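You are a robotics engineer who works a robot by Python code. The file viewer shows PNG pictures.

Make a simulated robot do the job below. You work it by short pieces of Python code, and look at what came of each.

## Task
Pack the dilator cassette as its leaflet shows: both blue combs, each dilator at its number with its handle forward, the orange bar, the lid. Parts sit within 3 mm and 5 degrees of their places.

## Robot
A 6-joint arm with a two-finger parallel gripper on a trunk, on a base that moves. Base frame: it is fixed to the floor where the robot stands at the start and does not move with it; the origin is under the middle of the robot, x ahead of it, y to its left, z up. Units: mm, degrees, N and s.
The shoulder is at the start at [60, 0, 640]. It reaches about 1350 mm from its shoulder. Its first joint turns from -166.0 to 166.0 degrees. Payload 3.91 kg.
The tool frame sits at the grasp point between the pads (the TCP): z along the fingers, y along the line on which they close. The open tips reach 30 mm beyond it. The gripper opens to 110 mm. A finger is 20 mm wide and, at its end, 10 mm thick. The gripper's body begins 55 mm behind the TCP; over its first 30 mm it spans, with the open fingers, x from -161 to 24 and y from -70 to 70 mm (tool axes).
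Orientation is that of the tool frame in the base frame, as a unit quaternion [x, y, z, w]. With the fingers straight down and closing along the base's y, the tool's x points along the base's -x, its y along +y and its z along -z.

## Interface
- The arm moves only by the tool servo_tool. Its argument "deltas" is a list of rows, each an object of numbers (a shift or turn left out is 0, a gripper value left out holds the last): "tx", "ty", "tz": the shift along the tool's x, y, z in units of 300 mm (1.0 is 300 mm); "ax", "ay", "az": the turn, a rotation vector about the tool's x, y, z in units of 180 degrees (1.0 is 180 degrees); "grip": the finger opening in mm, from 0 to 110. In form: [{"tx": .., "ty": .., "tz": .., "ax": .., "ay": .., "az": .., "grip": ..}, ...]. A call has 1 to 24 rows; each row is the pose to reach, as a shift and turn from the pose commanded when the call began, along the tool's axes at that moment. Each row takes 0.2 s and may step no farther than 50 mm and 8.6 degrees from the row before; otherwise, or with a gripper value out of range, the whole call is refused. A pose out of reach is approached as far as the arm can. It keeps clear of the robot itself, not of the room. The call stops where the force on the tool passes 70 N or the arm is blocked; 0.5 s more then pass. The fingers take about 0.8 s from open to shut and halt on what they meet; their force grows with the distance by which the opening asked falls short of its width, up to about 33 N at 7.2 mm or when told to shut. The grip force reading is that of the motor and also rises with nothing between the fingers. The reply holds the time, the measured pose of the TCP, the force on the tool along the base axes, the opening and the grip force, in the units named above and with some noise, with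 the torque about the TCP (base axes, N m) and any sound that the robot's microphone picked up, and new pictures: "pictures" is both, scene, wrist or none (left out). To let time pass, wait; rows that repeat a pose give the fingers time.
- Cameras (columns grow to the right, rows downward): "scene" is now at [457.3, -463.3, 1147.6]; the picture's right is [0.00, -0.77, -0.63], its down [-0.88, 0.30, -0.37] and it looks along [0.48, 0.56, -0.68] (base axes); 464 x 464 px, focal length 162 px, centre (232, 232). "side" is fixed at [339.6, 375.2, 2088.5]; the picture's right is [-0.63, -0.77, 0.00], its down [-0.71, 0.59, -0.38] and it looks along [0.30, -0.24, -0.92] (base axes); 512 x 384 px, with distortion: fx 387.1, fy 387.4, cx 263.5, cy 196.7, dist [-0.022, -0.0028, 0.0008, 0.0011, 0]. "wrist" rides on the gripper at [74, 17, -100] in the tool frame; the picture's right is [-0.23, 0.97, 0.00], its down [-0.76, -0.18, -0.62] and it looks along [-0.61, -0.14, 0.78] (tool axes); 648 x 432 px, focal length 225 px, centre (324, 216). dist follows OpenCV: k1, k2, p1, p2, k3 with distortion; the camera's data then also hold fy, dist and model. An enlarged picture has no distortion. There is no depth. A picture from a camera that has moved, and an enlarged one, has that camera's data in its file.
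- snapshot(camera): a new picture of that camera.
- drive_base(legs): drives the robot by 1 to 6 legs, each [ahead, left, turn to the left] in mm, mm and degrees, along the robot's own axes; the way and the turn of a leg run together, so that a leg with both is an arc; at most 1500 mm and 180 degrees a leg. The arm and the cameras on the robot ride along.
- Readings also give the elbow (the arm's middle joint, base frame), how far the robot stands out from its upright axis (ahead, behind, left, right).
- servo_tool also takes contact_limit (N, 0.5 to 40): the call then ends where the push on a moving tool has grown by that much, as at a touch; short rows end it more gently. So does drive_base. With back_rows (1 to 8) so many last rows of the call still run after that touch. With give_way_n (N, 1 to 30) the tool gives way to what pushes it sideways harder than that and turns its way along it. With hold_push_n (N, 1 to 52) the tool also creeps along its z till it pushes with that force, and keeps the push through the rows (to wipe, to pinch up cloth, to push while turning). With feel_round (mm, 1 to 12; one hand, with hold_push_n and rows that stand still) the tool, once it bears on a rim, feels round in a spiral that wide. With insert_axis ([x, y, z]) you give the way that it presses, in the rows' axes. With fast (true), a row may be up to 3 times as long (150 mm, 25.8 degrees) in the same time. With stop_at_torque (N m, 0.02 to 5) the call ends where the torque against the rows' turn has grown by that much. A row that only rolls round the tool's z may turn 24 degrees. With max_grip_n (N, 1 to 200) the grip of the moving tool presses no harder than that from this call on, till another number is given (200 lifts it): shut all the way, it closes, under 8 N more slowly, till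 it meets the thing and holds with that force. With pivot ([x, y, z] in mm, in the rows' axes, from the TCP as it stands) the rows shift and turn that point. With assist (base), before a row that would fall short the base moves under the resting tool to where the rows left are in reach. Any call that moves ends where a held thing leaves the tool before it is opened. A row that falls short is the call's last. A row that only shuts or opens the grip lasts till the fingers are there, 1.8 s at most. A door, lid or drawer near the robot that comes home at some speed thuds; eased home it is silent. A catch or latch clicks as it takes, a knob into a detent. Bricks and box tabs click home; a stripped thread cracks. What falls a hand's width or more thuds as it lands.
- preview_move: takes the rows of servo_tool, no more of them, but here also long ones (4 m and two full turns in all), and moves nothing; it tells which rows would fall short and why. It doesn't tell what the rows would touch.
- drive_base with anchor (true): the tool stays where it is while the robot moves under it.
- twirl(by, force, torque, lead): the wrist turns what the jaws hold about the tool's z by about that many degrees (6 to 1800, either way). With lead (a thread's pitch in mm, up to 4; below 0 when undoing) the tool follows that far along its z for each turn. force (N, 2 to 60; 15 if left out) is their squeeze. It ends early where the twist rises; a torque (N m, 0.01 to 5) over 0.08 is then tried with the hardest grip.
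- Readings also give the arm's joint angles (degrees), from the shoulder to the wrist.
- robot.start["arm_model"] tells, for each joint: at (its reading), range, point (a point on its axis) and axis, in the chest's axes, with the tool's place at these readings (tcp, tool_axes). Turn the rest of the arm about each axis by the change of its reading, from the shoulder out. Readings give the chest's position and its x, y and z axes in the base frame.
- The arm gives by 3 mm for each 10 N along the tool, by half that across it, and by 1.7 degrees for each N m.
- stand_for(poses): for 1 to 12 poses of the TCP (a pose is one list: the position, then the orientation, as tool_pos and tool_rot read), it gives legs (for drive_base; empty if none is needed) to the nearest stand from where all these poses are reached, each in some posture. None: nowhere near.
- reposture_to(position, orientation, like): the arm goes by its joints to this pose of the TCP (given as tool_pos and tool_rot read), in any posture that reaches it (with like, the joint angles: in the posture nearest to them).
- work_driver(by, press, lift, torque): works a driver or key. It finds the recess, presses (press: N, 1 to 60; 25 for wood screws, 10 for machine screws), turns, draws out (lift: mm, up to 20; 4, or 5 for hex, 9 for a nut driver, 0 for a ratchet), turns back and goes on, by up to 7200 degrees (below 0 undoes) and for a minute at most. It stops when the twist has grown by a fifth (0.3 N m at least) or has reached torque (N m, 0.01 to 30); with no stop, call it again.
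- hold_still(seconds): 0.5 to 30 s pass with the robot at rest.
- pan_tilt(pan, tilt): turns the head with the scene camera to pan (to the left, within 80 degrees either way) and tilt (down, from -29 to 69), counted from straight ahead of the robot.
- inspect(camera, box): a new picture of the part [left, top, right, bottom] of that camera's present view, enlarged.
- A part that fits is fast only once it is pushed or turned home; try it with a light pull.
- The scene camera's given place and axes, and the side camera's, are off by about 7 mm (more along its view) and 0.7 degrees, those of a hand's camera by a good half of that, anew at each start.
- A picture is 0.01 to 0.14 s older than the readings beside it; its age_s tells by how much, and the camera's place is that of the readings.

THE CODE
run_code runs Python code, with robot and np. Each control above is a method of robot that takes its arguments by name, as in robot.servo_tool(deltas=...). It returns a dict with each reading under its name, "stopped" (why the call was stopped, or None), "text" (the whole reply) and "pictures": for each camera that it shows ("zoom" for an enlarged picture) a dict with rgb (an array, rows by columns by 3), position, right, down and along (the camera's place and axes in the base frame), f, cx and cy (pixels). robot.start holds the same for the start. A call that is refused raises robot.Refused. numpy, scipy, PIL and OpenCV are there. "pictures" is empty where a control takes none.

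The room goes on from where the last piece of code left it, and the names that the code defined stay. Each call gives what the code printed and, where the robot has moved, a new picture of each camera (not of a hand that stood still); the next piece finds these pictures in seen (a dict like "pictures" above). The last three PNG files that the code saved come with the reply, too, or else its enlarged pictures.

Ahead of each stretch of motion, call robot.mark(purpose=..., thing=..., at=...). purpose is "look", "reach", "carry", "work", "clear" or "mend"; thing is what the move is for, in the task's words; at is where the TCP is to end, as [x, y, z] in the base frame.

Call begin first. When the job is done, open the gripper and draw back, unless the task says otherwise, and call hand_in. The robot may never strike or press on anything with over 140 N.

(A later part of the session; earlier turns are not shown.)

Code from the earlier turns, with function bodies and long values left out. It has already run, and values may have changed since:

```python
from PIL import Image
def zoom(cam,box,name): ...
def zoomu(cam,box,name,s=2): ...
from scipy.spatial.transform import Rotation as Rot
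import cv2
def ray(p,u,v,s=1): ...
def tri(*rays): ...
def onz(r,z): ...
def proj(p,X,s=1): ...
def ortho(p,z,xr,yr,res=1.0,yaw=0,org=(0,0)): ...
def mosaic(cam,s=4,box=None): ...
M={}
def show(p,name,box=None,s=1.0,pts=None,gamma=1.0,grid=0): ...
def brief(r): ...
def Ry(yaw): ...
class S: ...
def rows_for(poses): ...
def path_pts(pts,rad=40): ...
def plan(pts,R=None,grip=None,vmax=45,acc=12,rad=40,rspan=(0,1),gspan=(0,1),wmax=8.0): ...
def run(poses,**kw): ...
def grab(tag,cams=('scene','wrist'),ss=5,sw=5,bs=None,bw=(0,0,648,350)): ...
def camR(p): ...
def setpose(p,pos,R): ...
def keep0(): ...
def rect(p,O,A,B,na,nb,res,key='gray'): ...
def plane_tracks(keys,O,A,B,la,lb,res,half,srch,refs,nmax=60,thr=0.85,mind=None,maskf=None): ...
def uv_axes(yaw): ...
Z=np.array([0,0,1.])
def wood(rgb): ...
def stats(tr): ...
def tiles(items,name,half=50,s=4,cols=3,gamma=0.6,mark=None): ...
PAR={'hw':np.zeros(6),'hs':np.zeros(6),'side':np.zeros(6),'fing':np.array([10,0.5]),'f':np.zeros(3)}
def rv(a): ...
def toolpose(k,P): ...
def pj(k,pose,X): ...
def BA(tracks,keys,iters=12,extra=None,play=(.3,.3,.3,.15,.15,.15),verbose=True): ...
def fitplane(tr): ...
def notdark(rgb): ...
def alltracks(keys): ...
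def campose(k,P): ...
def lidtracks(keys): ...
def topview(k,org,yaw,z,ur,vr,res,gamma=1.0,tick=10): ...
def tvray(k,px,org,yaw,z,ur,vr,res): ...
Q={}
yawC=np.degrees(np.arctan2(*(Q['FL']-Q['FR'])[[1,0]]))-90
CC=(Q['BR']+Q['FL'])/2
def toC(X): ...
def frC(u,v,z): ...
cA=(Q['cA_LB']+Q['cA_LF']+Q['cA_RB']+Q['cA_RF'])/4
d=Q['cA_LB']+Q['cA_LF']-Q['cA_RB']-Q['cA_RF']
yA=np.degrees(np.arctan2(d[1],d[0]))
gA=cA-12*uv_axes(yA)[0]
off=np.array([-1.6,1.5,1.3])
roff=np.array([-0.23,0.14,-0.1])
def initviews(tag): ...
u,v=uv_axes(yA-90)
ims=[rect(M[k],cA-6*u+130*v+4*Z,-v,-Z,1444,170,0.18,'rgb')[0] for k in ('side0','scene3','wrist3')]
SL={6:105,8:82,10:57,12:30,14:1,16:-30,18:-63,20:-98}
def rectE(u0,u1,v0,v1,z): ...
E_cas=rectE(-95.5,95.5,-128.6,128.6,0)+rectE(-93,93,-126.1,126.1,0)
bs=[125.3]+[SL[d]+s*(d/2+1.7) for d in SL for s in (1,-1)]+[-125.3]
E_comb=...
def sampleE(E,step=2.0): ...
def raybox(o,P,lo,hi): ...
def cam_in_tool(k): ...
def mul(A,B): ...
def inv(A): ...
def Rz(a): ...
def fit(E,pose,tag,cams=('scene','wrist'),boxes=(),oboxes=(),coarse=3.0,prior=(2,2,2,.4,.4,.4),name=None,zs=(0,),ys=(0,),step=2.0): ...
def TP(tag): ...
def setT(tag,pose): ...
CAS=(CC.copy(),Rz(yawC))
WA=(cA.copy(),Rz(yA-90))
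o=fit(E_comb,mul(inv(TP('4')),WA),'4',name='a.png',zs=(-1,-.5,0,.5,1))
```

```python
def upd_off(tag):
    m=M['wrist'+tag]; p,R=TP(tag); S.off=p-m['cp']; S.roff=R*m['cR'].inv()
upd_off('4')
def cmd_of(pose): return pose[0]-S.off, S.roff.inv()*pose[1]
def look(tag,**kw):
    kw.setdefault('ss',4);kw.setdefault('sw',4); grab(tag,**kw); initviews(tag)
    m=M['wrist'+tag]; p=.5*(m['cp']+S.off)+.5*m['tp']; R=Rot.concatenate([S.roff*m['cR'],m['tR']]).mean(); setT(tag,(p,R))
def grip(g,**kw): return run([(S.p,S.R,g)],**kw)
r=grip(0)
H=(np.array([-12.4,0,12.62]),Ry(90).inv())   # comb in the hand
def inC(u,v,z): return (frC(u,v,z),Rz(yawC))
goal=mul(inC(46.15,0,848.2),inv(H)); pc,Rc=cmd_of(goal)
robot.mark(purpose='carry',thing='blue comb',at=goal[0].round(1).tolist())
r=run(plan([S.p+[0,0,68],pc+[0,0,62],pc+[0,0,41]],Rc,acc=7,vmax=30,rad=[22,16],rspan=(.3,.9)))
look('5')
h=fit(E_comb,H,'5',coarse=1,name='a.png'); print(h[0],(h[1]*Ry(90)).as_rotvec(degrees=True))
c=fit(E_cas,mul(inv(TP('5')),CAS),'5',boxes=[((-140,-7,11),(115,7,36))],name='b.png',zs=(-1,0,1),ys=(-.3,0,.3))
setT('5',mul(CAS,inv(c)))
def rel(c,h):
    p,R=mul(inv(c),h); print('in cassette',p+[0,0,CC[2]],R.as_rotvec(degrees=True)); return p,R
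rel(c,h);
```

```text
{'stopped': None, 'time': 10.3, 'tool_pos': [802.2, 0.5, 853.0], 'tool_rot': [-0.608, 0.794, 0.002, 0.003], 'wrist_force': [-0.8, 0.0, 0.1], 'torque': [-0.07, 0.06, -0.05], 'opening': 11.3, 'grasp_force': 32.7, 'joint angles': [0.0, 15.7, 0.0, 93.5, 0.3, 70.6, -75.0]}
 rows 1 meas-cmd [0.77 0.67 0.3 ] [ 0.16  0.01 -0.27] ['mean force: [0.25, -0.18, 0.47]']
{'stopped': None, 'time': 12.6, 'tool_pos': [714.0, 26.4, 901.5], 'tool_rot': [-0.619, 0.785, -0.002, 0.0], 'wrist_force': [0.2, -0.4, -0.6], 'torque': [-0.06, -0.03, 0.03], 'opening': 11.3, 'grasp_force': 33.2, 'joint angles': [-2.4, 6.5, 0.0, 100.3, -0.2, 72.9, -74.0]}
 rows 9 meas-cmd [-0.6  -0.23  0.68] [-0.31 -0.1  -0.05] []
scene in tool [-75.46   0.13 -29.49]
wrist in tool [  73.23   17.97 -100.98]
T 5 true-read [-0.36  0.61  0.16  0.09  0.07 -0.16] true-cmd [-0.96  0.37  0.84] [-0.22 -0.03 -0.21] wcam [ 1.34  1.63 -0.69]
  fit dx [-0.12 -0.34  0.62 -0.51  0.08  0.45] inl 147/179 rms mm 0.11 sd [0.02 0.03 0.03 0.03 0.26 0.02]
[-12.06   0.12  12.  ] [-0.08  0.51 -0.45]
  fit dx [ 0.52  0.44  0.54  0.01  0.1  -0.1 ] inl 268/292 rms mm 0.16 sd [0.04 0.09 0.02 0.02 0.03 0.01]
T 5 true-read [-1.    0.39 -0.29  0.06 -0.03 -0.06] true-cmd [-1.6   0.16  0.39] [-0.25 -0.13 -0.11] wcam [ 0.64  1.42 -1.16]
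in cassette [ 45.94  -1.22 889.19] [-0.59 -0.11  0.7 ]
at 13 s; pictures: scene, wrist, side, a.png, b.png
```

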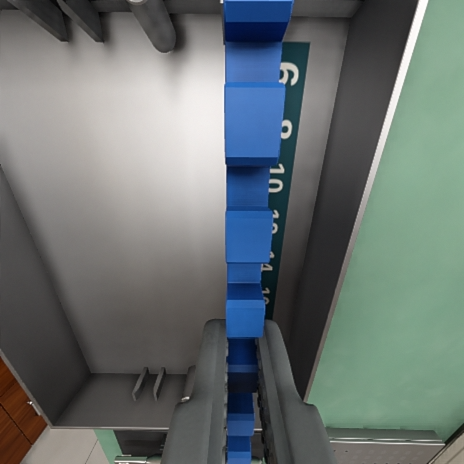

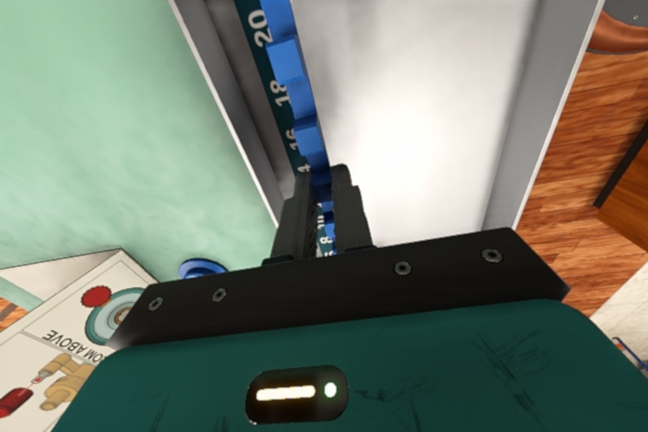

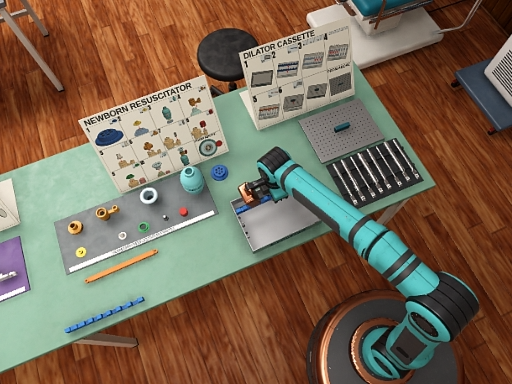

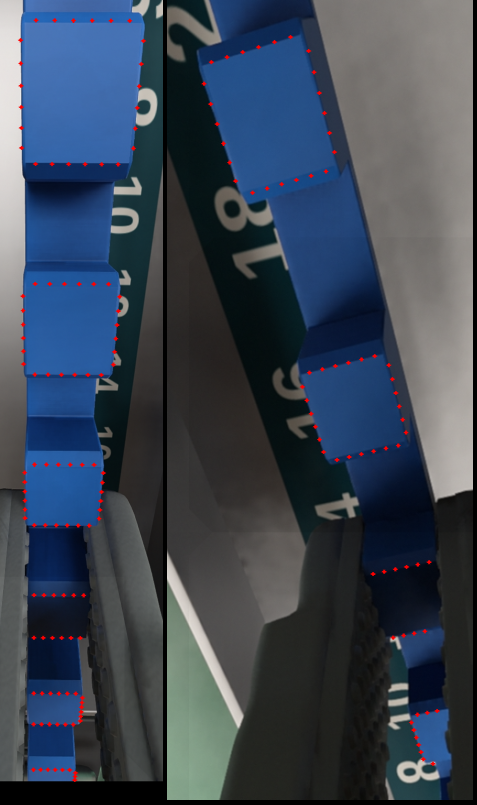

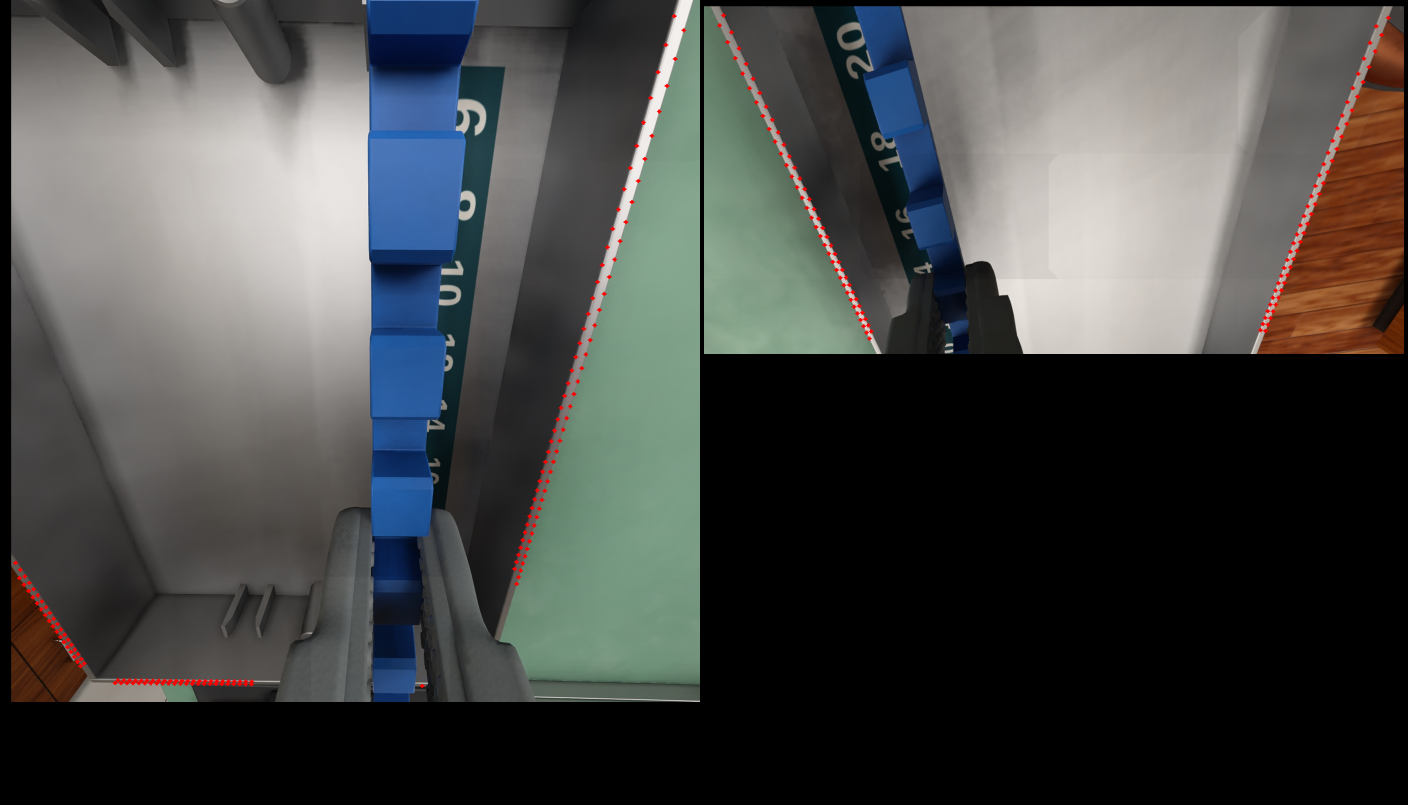

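```python
M['side5']=mosaic('side',6,[222,180,305,243]); keep0(); setpose(M['side5'],*campose('side5',PAR))
ims=[topview(k,CC,yawC,826.63,(48,82),(-130,130),0.18) for k in ('scene3','wrist3','scene5','wrist5')]
ims.append(topview('side5',CC,yawC,890.2,(20,70),(-130,130),0.18))
show(np.vstack(ims),'a.png');
```

```text
at 13 s; pictures: a.png
```

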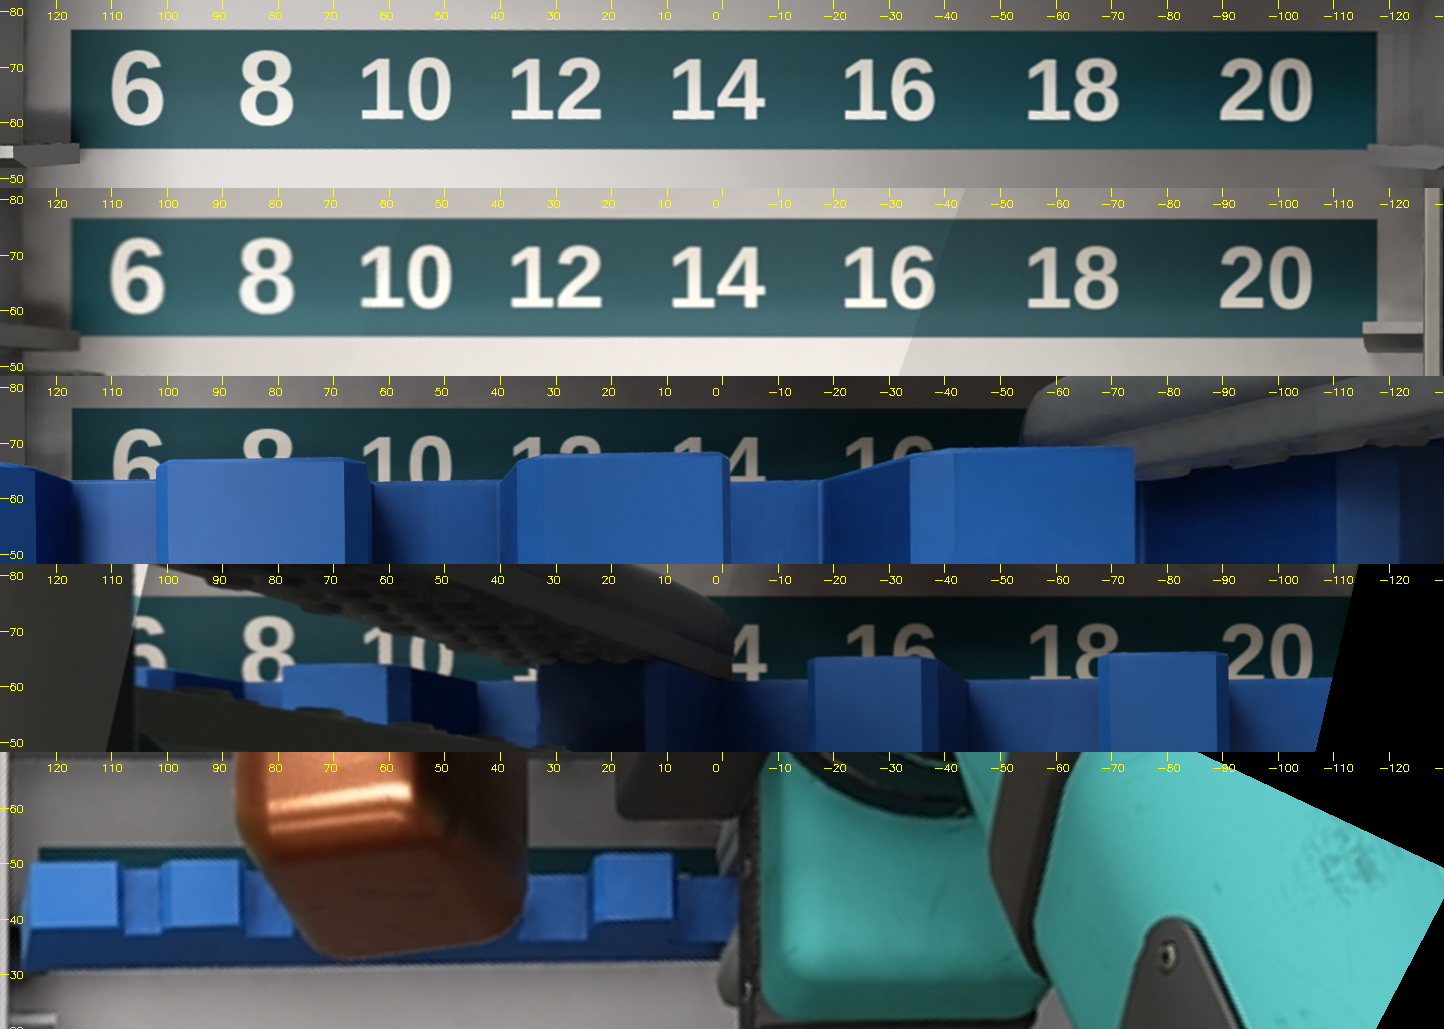

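```python
E_cas=E_cas+rectE(55.2,76.5,-117.8,117.2,826.63-CC[2])
upd_off('5')
goal=mul(inC(46.15,-0.1,848.2),inv(h)); pc,Rc=cmd_of(goal); print(pc-S.p)
poses=[(pc+[0,0,z],Rc,None) for z in (40,38.5,36,32,27,22,17,12,7,3,0.5,-0.8,-0.8)]
r=run(poses,contact_limit=7)
```

```text
[  0.32   0.94 -41.11]
{'stopped': None, 'time': 15.4, 'tool_pos': [714.5, 29.8, 860.4], 'tool_rot': [-0.614, 0.789, 0.001, 0.002], 'wrist_force': [0.2, 0.3, -0.5], 'torque': [-0.05, -0.01, 0.0], 'opening': 11.3, 'grasp_force': 33.2, 'joint angles': [-2.4, 7.5, 0.0, 103.5, 0.3, 68.7, -73.6]}
 rows 13 meas-cmd [-0.42  2.22  1.5 ] [-0.49 -0.03 -0.08] []
at 15 s; pictures: scene, wrist, side
```

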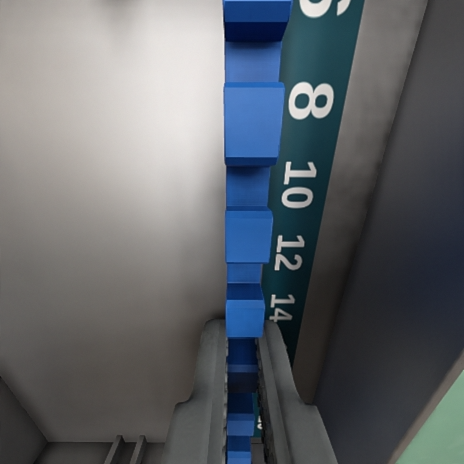

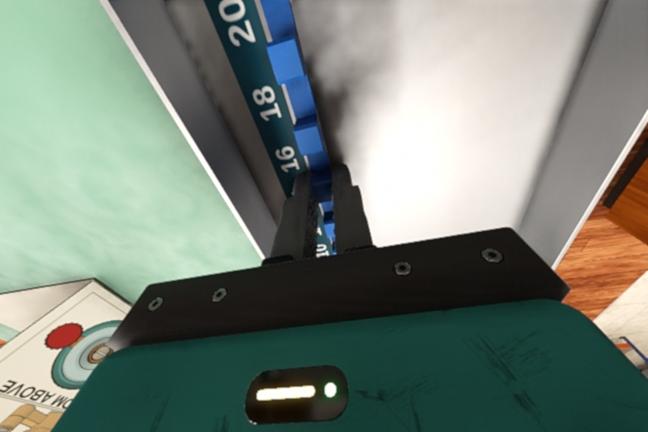

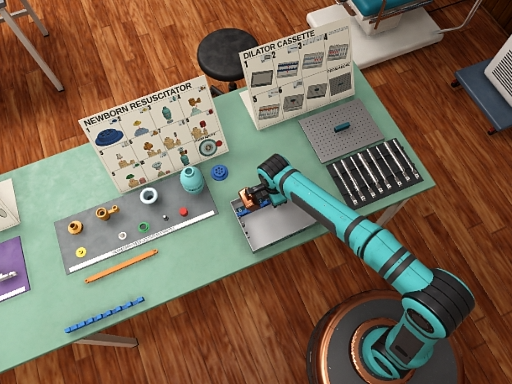

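```python
robot.mark(purpose='work',thing='blue comb',at=(goal[0]-[0,0,1]).round(1).tolist())
r=run([(pc+[0,0,z],Rc,None) for z in (-2,-3.2,-3.2)],contact_limit=14)
look('6',ss=3,sw=3)
h6=fit(E_comb,h,'6',coarse=1)
c=fit(E_cas,mul(inv(TP('6')),CAS),'6',boxes=[((-140,-7,11),(115,7,36))],zs=(-1,0,1),ys=(-.3,0,.3))
setT('6',mul(CAS,inv(c))); rel(c,h6)
ims=[topview(k,CC,yawC,826.63,(48,82),(-130,130),0.25) for k in ('scene3','scene6','wrist6')]
show(np.vstack(ims),'a.png');print(r['text'])
```

```text
{'stopped': None, 'time': 16.2, 'tool_pos': [714.4, 29.9, 860.3], 'tool_rot': [-0.615, 0.788, 0.001, 0.003], 'wrist_force': [-0.1, -0.4, 5.0], 'torque': [0.36, -0.04, 0.1], 'opening': 11.3, 'grasp_force': 33.0, 'joint angles': [-2.4, 7.5, 0.0, 103.5, 0.3, 68.6, -73.6]}
 rows 3 meas-cmd [-0.52  2.32  3.8 ] [-0.42 -0.12  0.08] []
scene in tool [-73.67  -0.42 -29.46]
wrist in tool [  75.27   16.66 -101.49]
T 6 true-read [-0.54 -1.08 -1.7   0.09 -0.   -0.1 ] true-cmd [-1.06  1.24  2.09] [-0.34 -0.13 -0.02] wcam [ 0.35  2.21 -3.08]
  fit dx [-0.02 -0.07 -0.03 -0.02  0.12  0.04] inl 157/175 rms mm 0.12 sd [0.02 0.03 0.03 0.03 0.26 0.02]
  fit dx [-0.8  -3.66 -0.09  0.16 -0.24  0.19] inl 151/166 rms mm 0.12 sd [0.03 0.71 0.02 0.06 0.02 0.04]
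T 6 true-read [ 1.03  2.13 -1.8  -0.01  0.27 -0.29] true-cmd [0.51 4.45 2.  ] [-0.43  0.15 -0.21] wcam [ 2.17  5.7  -2.9 ]
in cassette [ 47.13   4.45 846.53] [-0.26  0.35 -0.05]
time: 16.2
tool_pos: [714.4, 29.9, 860.3]
tool_rot: [-0.615, 0.788, 0.001, 0.003]
wrist_force: [-0.1, -0.4, 5.0]
torque: [0.36, -0.04, 0.1]
opening: 11.3
grasp_force: 33.0
joint angles: [-2.4, 7.5, 0.0, 103.5, 0.3, 68.6, -73.6]
elbow: [184.0, 2.8, 1221.5]
joints allow a turn about the tool's z of: [240.0, -90.0]
robot x, y, heading: [-0.7, -2.0, 0.2]
stands out: [775.0, 305.0, 305.0, 305.0]
chest position: [62.4, 0.7, 640.5]
chest axes: [[1.0, 0.0, -0.0033], [0.0, 1.0, -0.0001], [0.0033, 0.0001, 1.0]]
head pan, tilt: [0.0, 19.9]
at 16 s; pictures: scene, wrist, side, a.png
```

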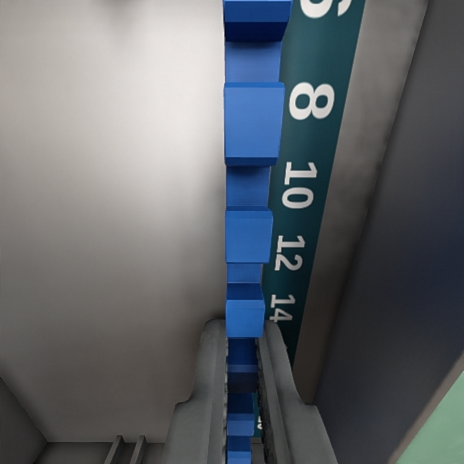

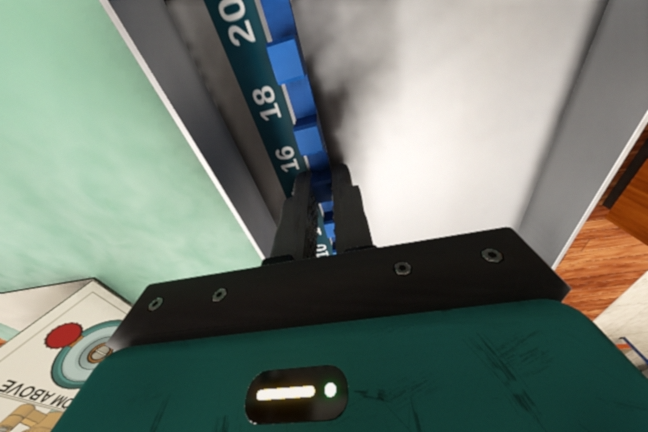

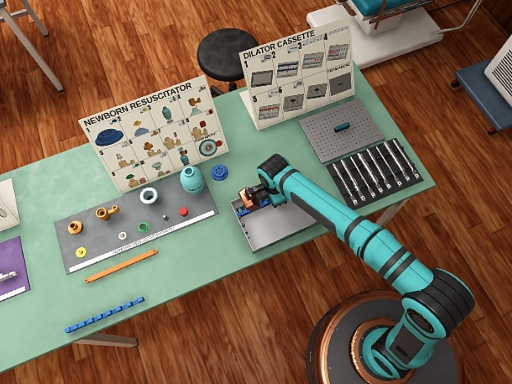

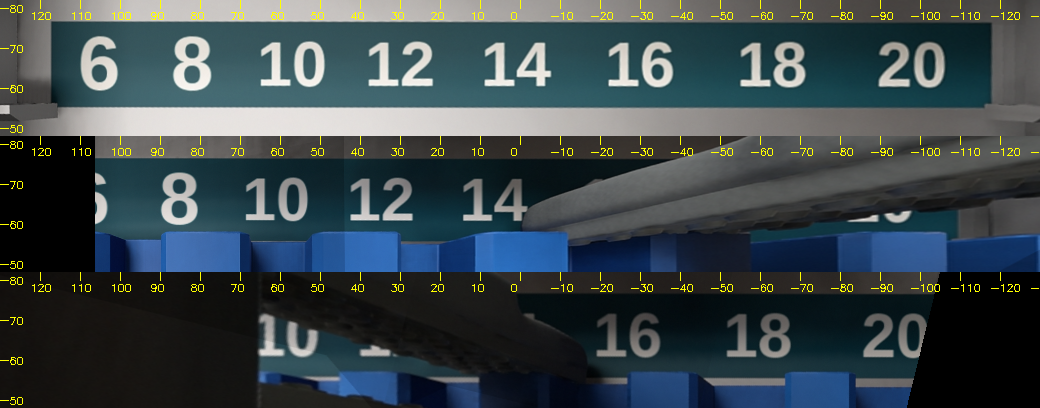

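```python
ims=[topview('side0',(750,680),-15.6,841.1,(-20,20),(-135,135),0.2),topview('side0',(853,558),-14.6,827,(-20,20),(-135,135),0.2),topview('scene0',(853,558),-14.6,827,(-20,20),(-135,135),0.2)]
show(np.vstack(ims),'a.png')
tiles([('scene0',proj(M['scene0'],[823,446,825])),('side0',proj(M['side0'],[823,446,825])),('side0',proj(M['side0'],[882,672,825]))],'b.png',half=40,s=6,gamma=0.8)
```

```text
at 16 s; pictures: a.png, b.png
```

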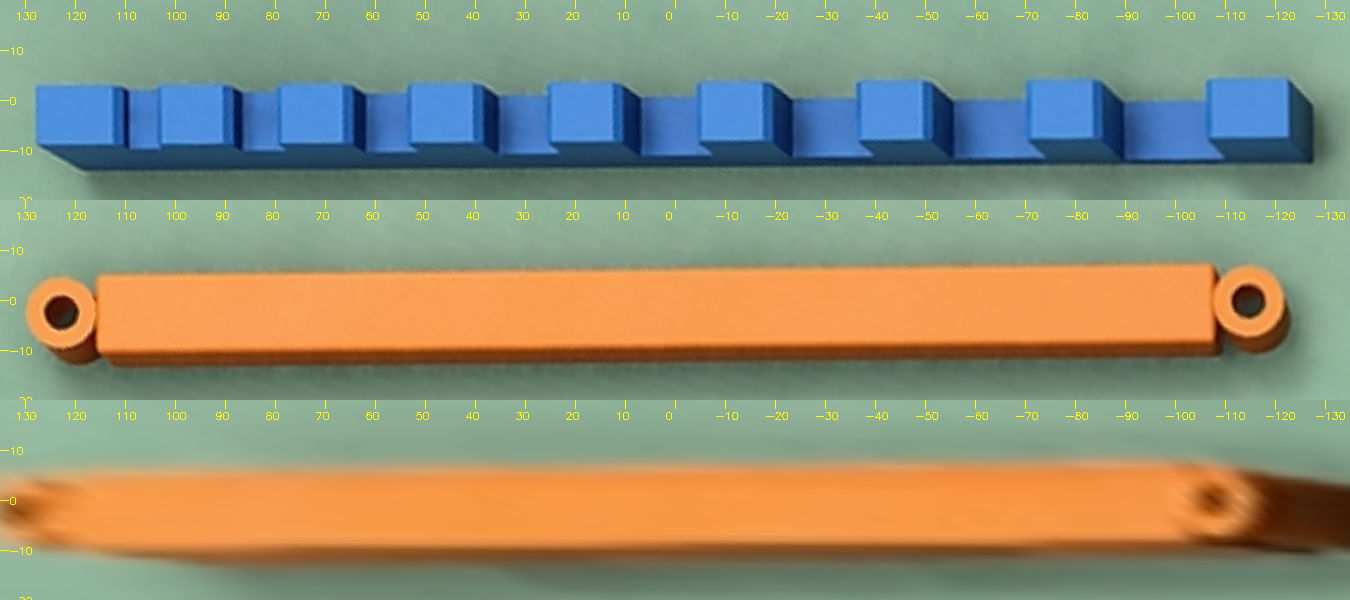

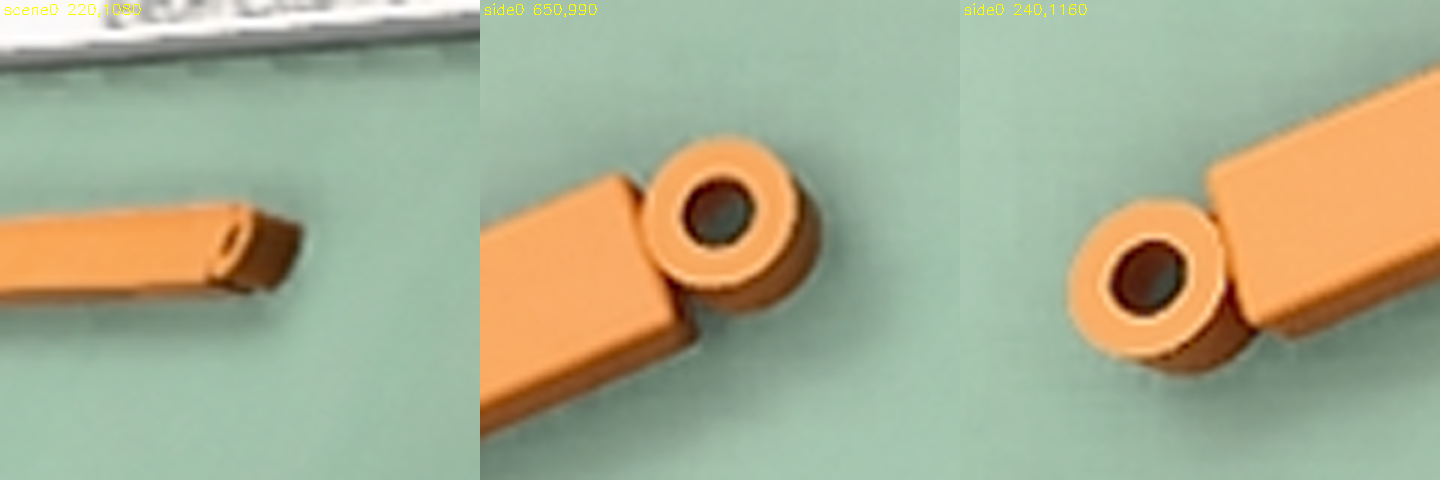

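```python
u,v=uv_axes(-15.6); WB=(np.array([750,680,841.1])-2.4*u+2.6*v,Rz(-15.28))
H=(np.array([-12.0,0.1,12.5]),rv([0,0,-0.4])*Ry(90).inv())
gB=mul(WB,inv(H)); pb,Rb=cmd_of(gB)
robot.mark(purpose='clear',thing='blue comb',at=(pc+[0,0,45]).round(1).tolist())
r=run([(pc+[0,0,-1],Rc,30),(pc+[0,0,-1],Rc,30)])
robot.mark(purpose='reach',thing='second blue comb',at=gB[0].round(1).tolist())
if r['opening']>20:
    r=run(plan([S.p+[0,0,75],pb+[0,0,75],pb],Rb,acc=9,vmax=48,rad=[35,45],rspan=(.2,.8)))
    look('7',ss=3,sw=3)
    o=fit(E_comb,mul(inv(TP('7')),WB),'7',name='a.png',zs=(-2,-1,0,1,2),coarse=4); print(o[0],(o[1]*Ry(90)).as_rotvec(degrees=True))
    setT('7',mul(WB,inv(o)))
```

```text
{'stopped': None, 'time': 17.0, 'tool_pos': [714.5, 28.2, 860.0], 'tool_rot': [-0.615, 0.788, 0.005, 0.006], 'wrist_force': [-0.1, -0.2, -0.7], 'torque': [0.01, 0.0, -0.02], 'opening': 30.2, 'grasp_force': 0.2, 'joint angles': [-2.2, 7.5, 0.0, 103.6, 0.8, 68.5, -74.0]}
 rows 2 meas-cmd [-0.42  0.62  1.3 ] [ 0.15 -0.11  0.08] []
{'stopped': None, 'time': 22.5, 'tool_pos': [746.2, 671.3, 854.2], 'tool_rot': [-0.604, 0.797, 0.002, -0.002], 'wrist_force': [-0.1, -0.1, -0.8], 'torque': [-0.02, -0.03, -0.01], 'opening': 30.2, 'grasp_force': 0.1, 'joint angles': [-44.3, 38.4, 0.0, 57.5, 0.3, 83.9, -30.0]}
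 rows 21 meas-cmd [-0.64 -0.11  0.99] [-0.21  0.19 -0.12] []
scene in tool [-74.16  -0.3  -29.06]
wrist in tool [  75.57   18.62 -100.74]
T 7 true-read [-0.48  0.13 -0.3  -0.02 -0.16  0.  ] true-cmd [-1.12  0.02  0.69] [-0.23  0.03 -0.12] wcam [ 2.3   3.28 -0.93]
  fit dx [ 0.26  0.83  0.56 -0.26  0.1   0.09] inl 212/228 rms mm 0.14 sd [0.02 0.03 0.03 0.03 0.26 0.02]
[-12.84   0.31  12.23] [ 0.07  0.24 -0.49]
T 7 true-read [-1.01 -0.64 -0.92  0.21 -0.32 -0.09] true-cmd [-1.64 -0.75  0.07] [-0.   -0.13 -0.21] wcam [ 1.39  2.16 -1.91]
at 22 s; pictures: scene, wrist, side, a.png
```

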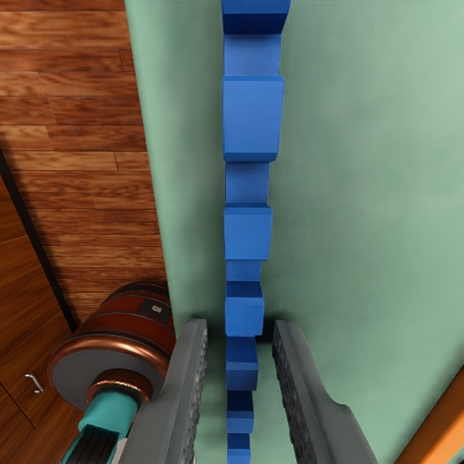

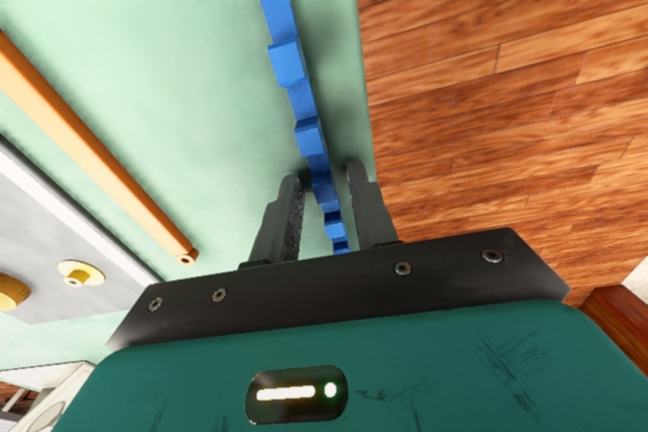

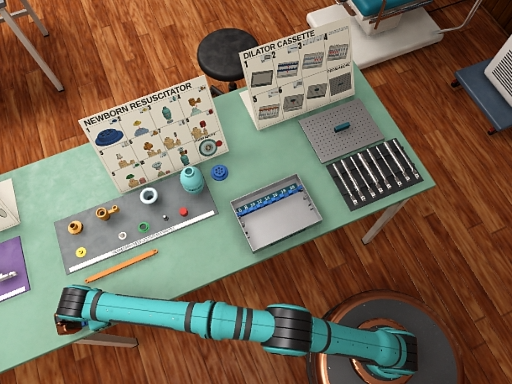

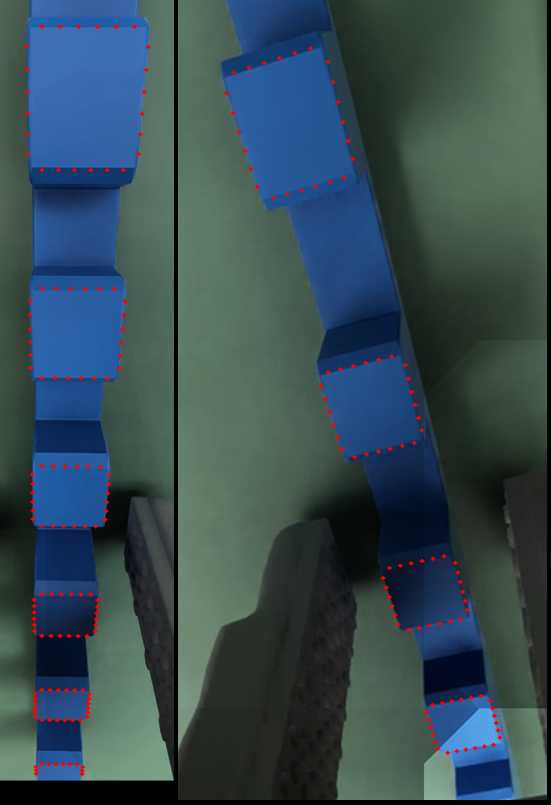

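```python
def sidelook(tag,box=(222,168,330,256)):
    M['side'+tag]=mosaic('side',6,list(box)); keep0(); setpose(M['side'+tag],*campose('side'+tag,PAR))
sidelook('7'); show(topview('side7',CC,yawC,848,(-105,110),(-140,140),0.3),'c.png')
r=grip(0)
H=(np.array([-12.6,0.1,11.9]),rv([0,0.4,-0.45])*Ry(90).inv())
goal=mul(inC(-29.9,-0.1,848.2),inv(H)); pc,Rc=cmd_of(goal)
robot.mark(purpose='carry',thing='second blue comb',at=goal[0].round(1).tolist())
r=run(plan([S.p+[0,0,75],pc+[0,0,78],pc+[0,0,41]],Rc,acc=8,vmax=46,rad=[40,30],rspan=(.2,.8)))
look('8')
h=fit(E_comb,H,'8',coarse=1); print(h[0],(h[1]*Ry(90)).as_rotvec(degrees=True))
def shiftE(E,d): return [(np.add(a,d),np.add(b,d)) for a,b in E]
OB=[((40,-126,-36),(52.3,126,-14))]
c=fit(E_cas,mul(inv(TP('8')),CAS),'8',boxes=[((-140,-7,11),(115,7,36))],oboxes=OB,name='b.png',zs=(-1,0,1),ys=(-.3,0,.3),coarse=2)
setT('8',mul(CAS,inv(c))); rel(c,h)
sidelook('8',[222,185,305,248])
ims=[topview(k,CC,yawC,826.63,(48,82),(-130,130),0.2) for k in ('scene3','scene8','wrist8')]
ims.append(topview('side8',CC,yawC,889.2,(-45,-15),(-130,130),0.2))
show(np.vstack(ims),'a.png');
```

```text
{'stopped': None, 'time': 23.0, 'tool_pos': [746.0, 671.4, 854.3], 'tool_rot': [-0.604, 0.797, 0.003, -0.002], 'wrist_force': [0.3, -0.4, -0.6], 'torque': [0.07, -0.04, -0.04], 'opening': 11.7, 'grasp_force': 33.3, 'joint angles': [-44.3, 38.5, 0.0, 57.4, 0.3, 84.0, -30.0]}
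 rows 1 meas-cmd [-0.84 -0.01  1.09] [-0.12  0.26 -0.12] ['mean force: [-0.12, 0.02, 0.04]']
{'stopped': None, 'time': 28.1, 'tool_pos': [640.5, 44.3, 903.6], 'tool_rot': [-0.614, 0.789, 0.005, 0.002], 'wrist_force': [0.2, 0.7, -1.2], 'torque': [-0.02, -0.03, -0.01], 'opening': 11.6, 'grasp_force': 33.1, 'joint angles': [-4.1, -0.2, 0.0, 107.9, 0.6, 72.2, -71.8]}
 rows 21 meas-cmd [-0.43 -0.92  2.98] [-0.05  0.14 -0.08] []
scene in tool [-74.93  -0.52 -28.71]
wrist in tool [  73.89   17.8  -101.1 ]
T 8 true-read [-0.58  0.54 -1.29 -0.1  -0.13 -0.02] true-cmd [-1.01 -0.38  1.69] [-0.15  0.01 -0.1 ] wcam [ 0.93  2.5  -2.15]
  fit dx [-0.19  0.4  -0.45  0.17  0.02 -0.  ] inl 148/180 rms mm 0.10 sd [0.02 0.03 0.03 0.03 0.26 0.02]
[-13.     0.3   12.35] [-0.02  0.23 -0.45]
  fit dx [-0.14  0.58 -0.13 -0.17  0.03  0.1 ] inl 397/470 rms mm 0.17 sd [0.03 0.03 0.01 0.01 0.02 0.01]
T 8 true-read [-0.64 -0.11 -1.23  0.05 -0.2  -0.11] true-cmd [-1.07 -1.03  1.75] [ 0.   -0.06 -0.19] wcam [ 0.63  1.63 -2.3 ]
in cassette [-29.31  -0.68 890.17] [ 0.41  0.14 -0.08]
at 28 s; pictures: scene, wrist, side, c.png, b.png, a.png
```

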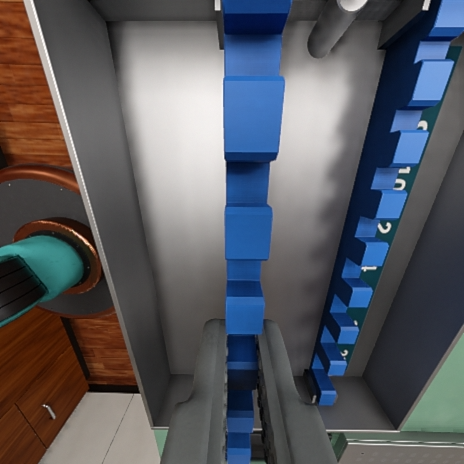

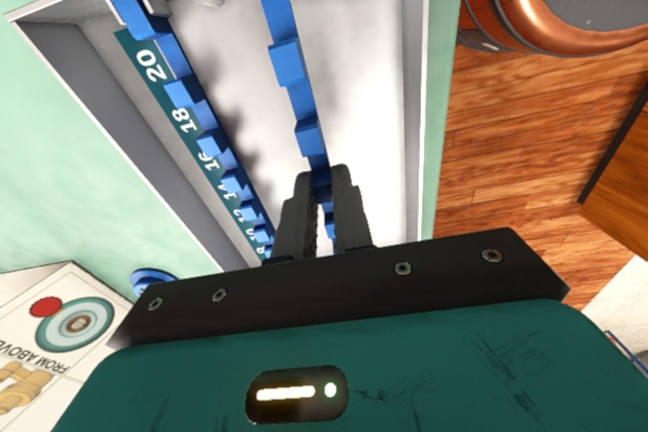

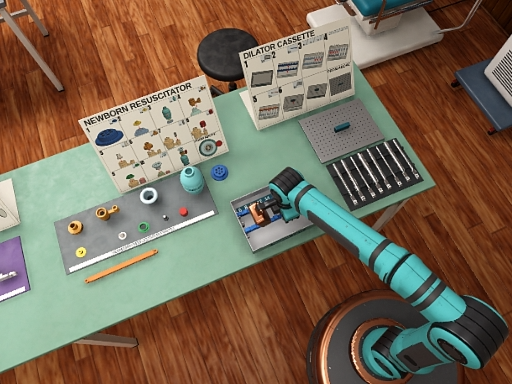

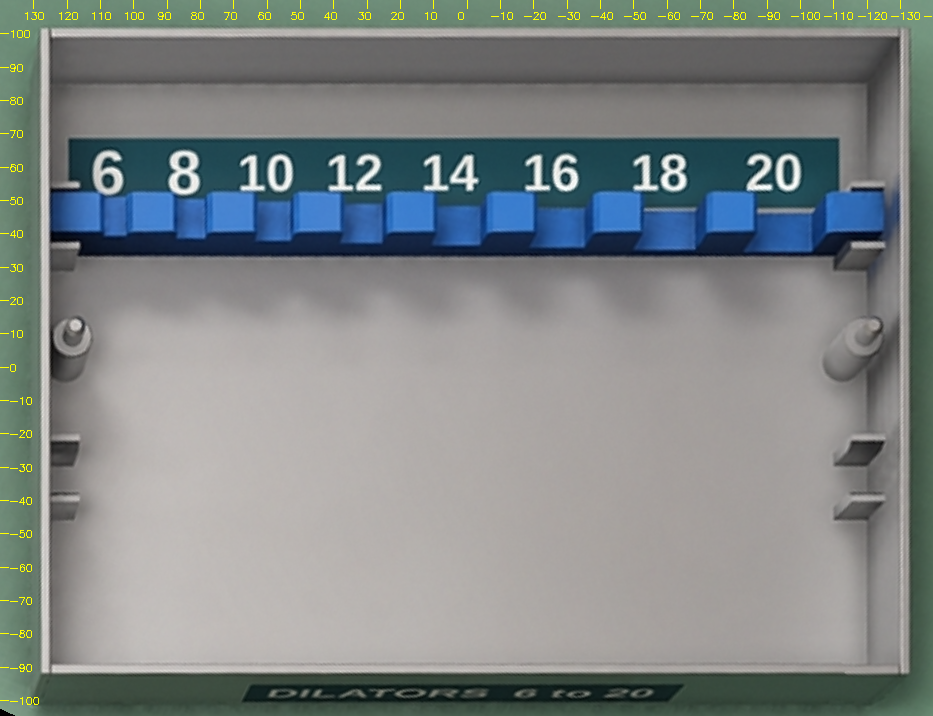

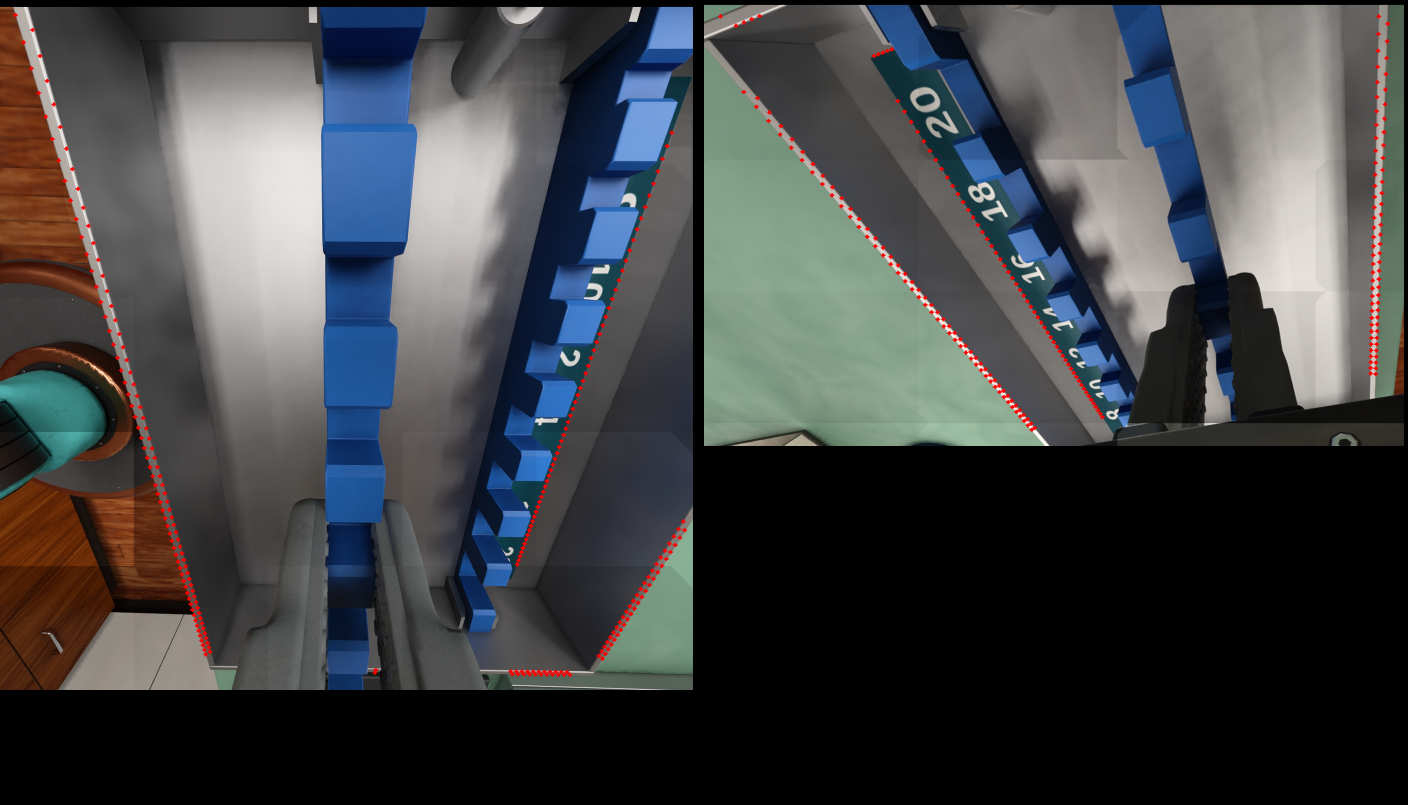

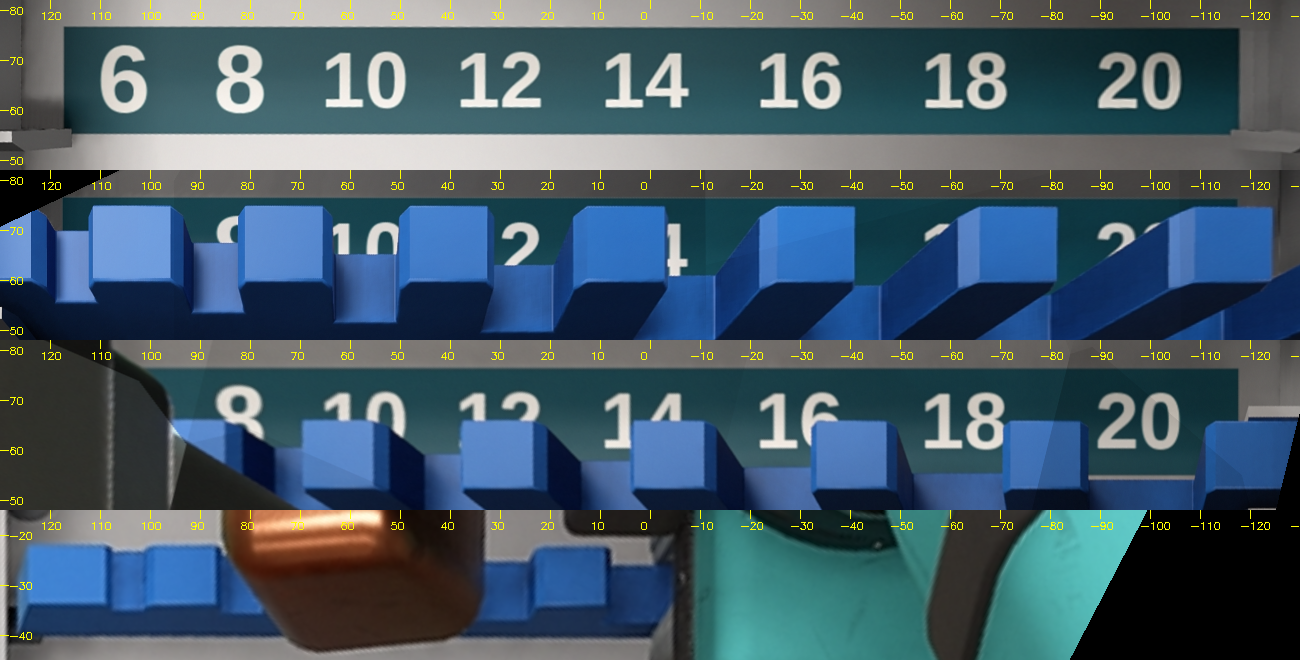

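```python
upd_off('8')
goal=mul(inC(-29.9,-0.15,848.0),inv(h)); pc,Rc=cmd_of(goal); print(pc-S.p)
poses=[(pc+[0,0,z],Rc,None) for z in (40.5,38.5,36,32,27,22,17,12,7,3,0.5,-1,-2,-2)]
r=run(poses,contact_limit=9)
TC=np.array([566,-331,0.])
ims=[topview(k,TC,-15.5,838,(-110,105),(-155,155),0.4,gamma=0.8) for k in ('side0','scene0','scene2','wrist2')]
show(np.vstack([np.hstack(ims[:2]),np.hstack(ims[2:])]),'a.png');
```

```text
[ -0.44   0.74 -42.07]
{'stopped': None, 'time': 31.1, 'tool_pos': [640.2, 46.1, 862.3], 'tool_rot': [-0.614, 0.789, -0.002, -0.001], 'wrist_force': [-2.6, -1.0, 7.1], 'torque': [0.01, 0.13, 0.04], 'opening': 11.6, 'grasp_force': 33.0, 'joint angles': [-4.6, 0.9, 0.0, 111.3, -0.2, 67.6, -71.1]}
 rows 14 meas-cmd [-0.3   0.13  5.75] [-0.46 -0.04 -0.17] []
at 31 s; pictures: scene, wrist, side, a.png
```

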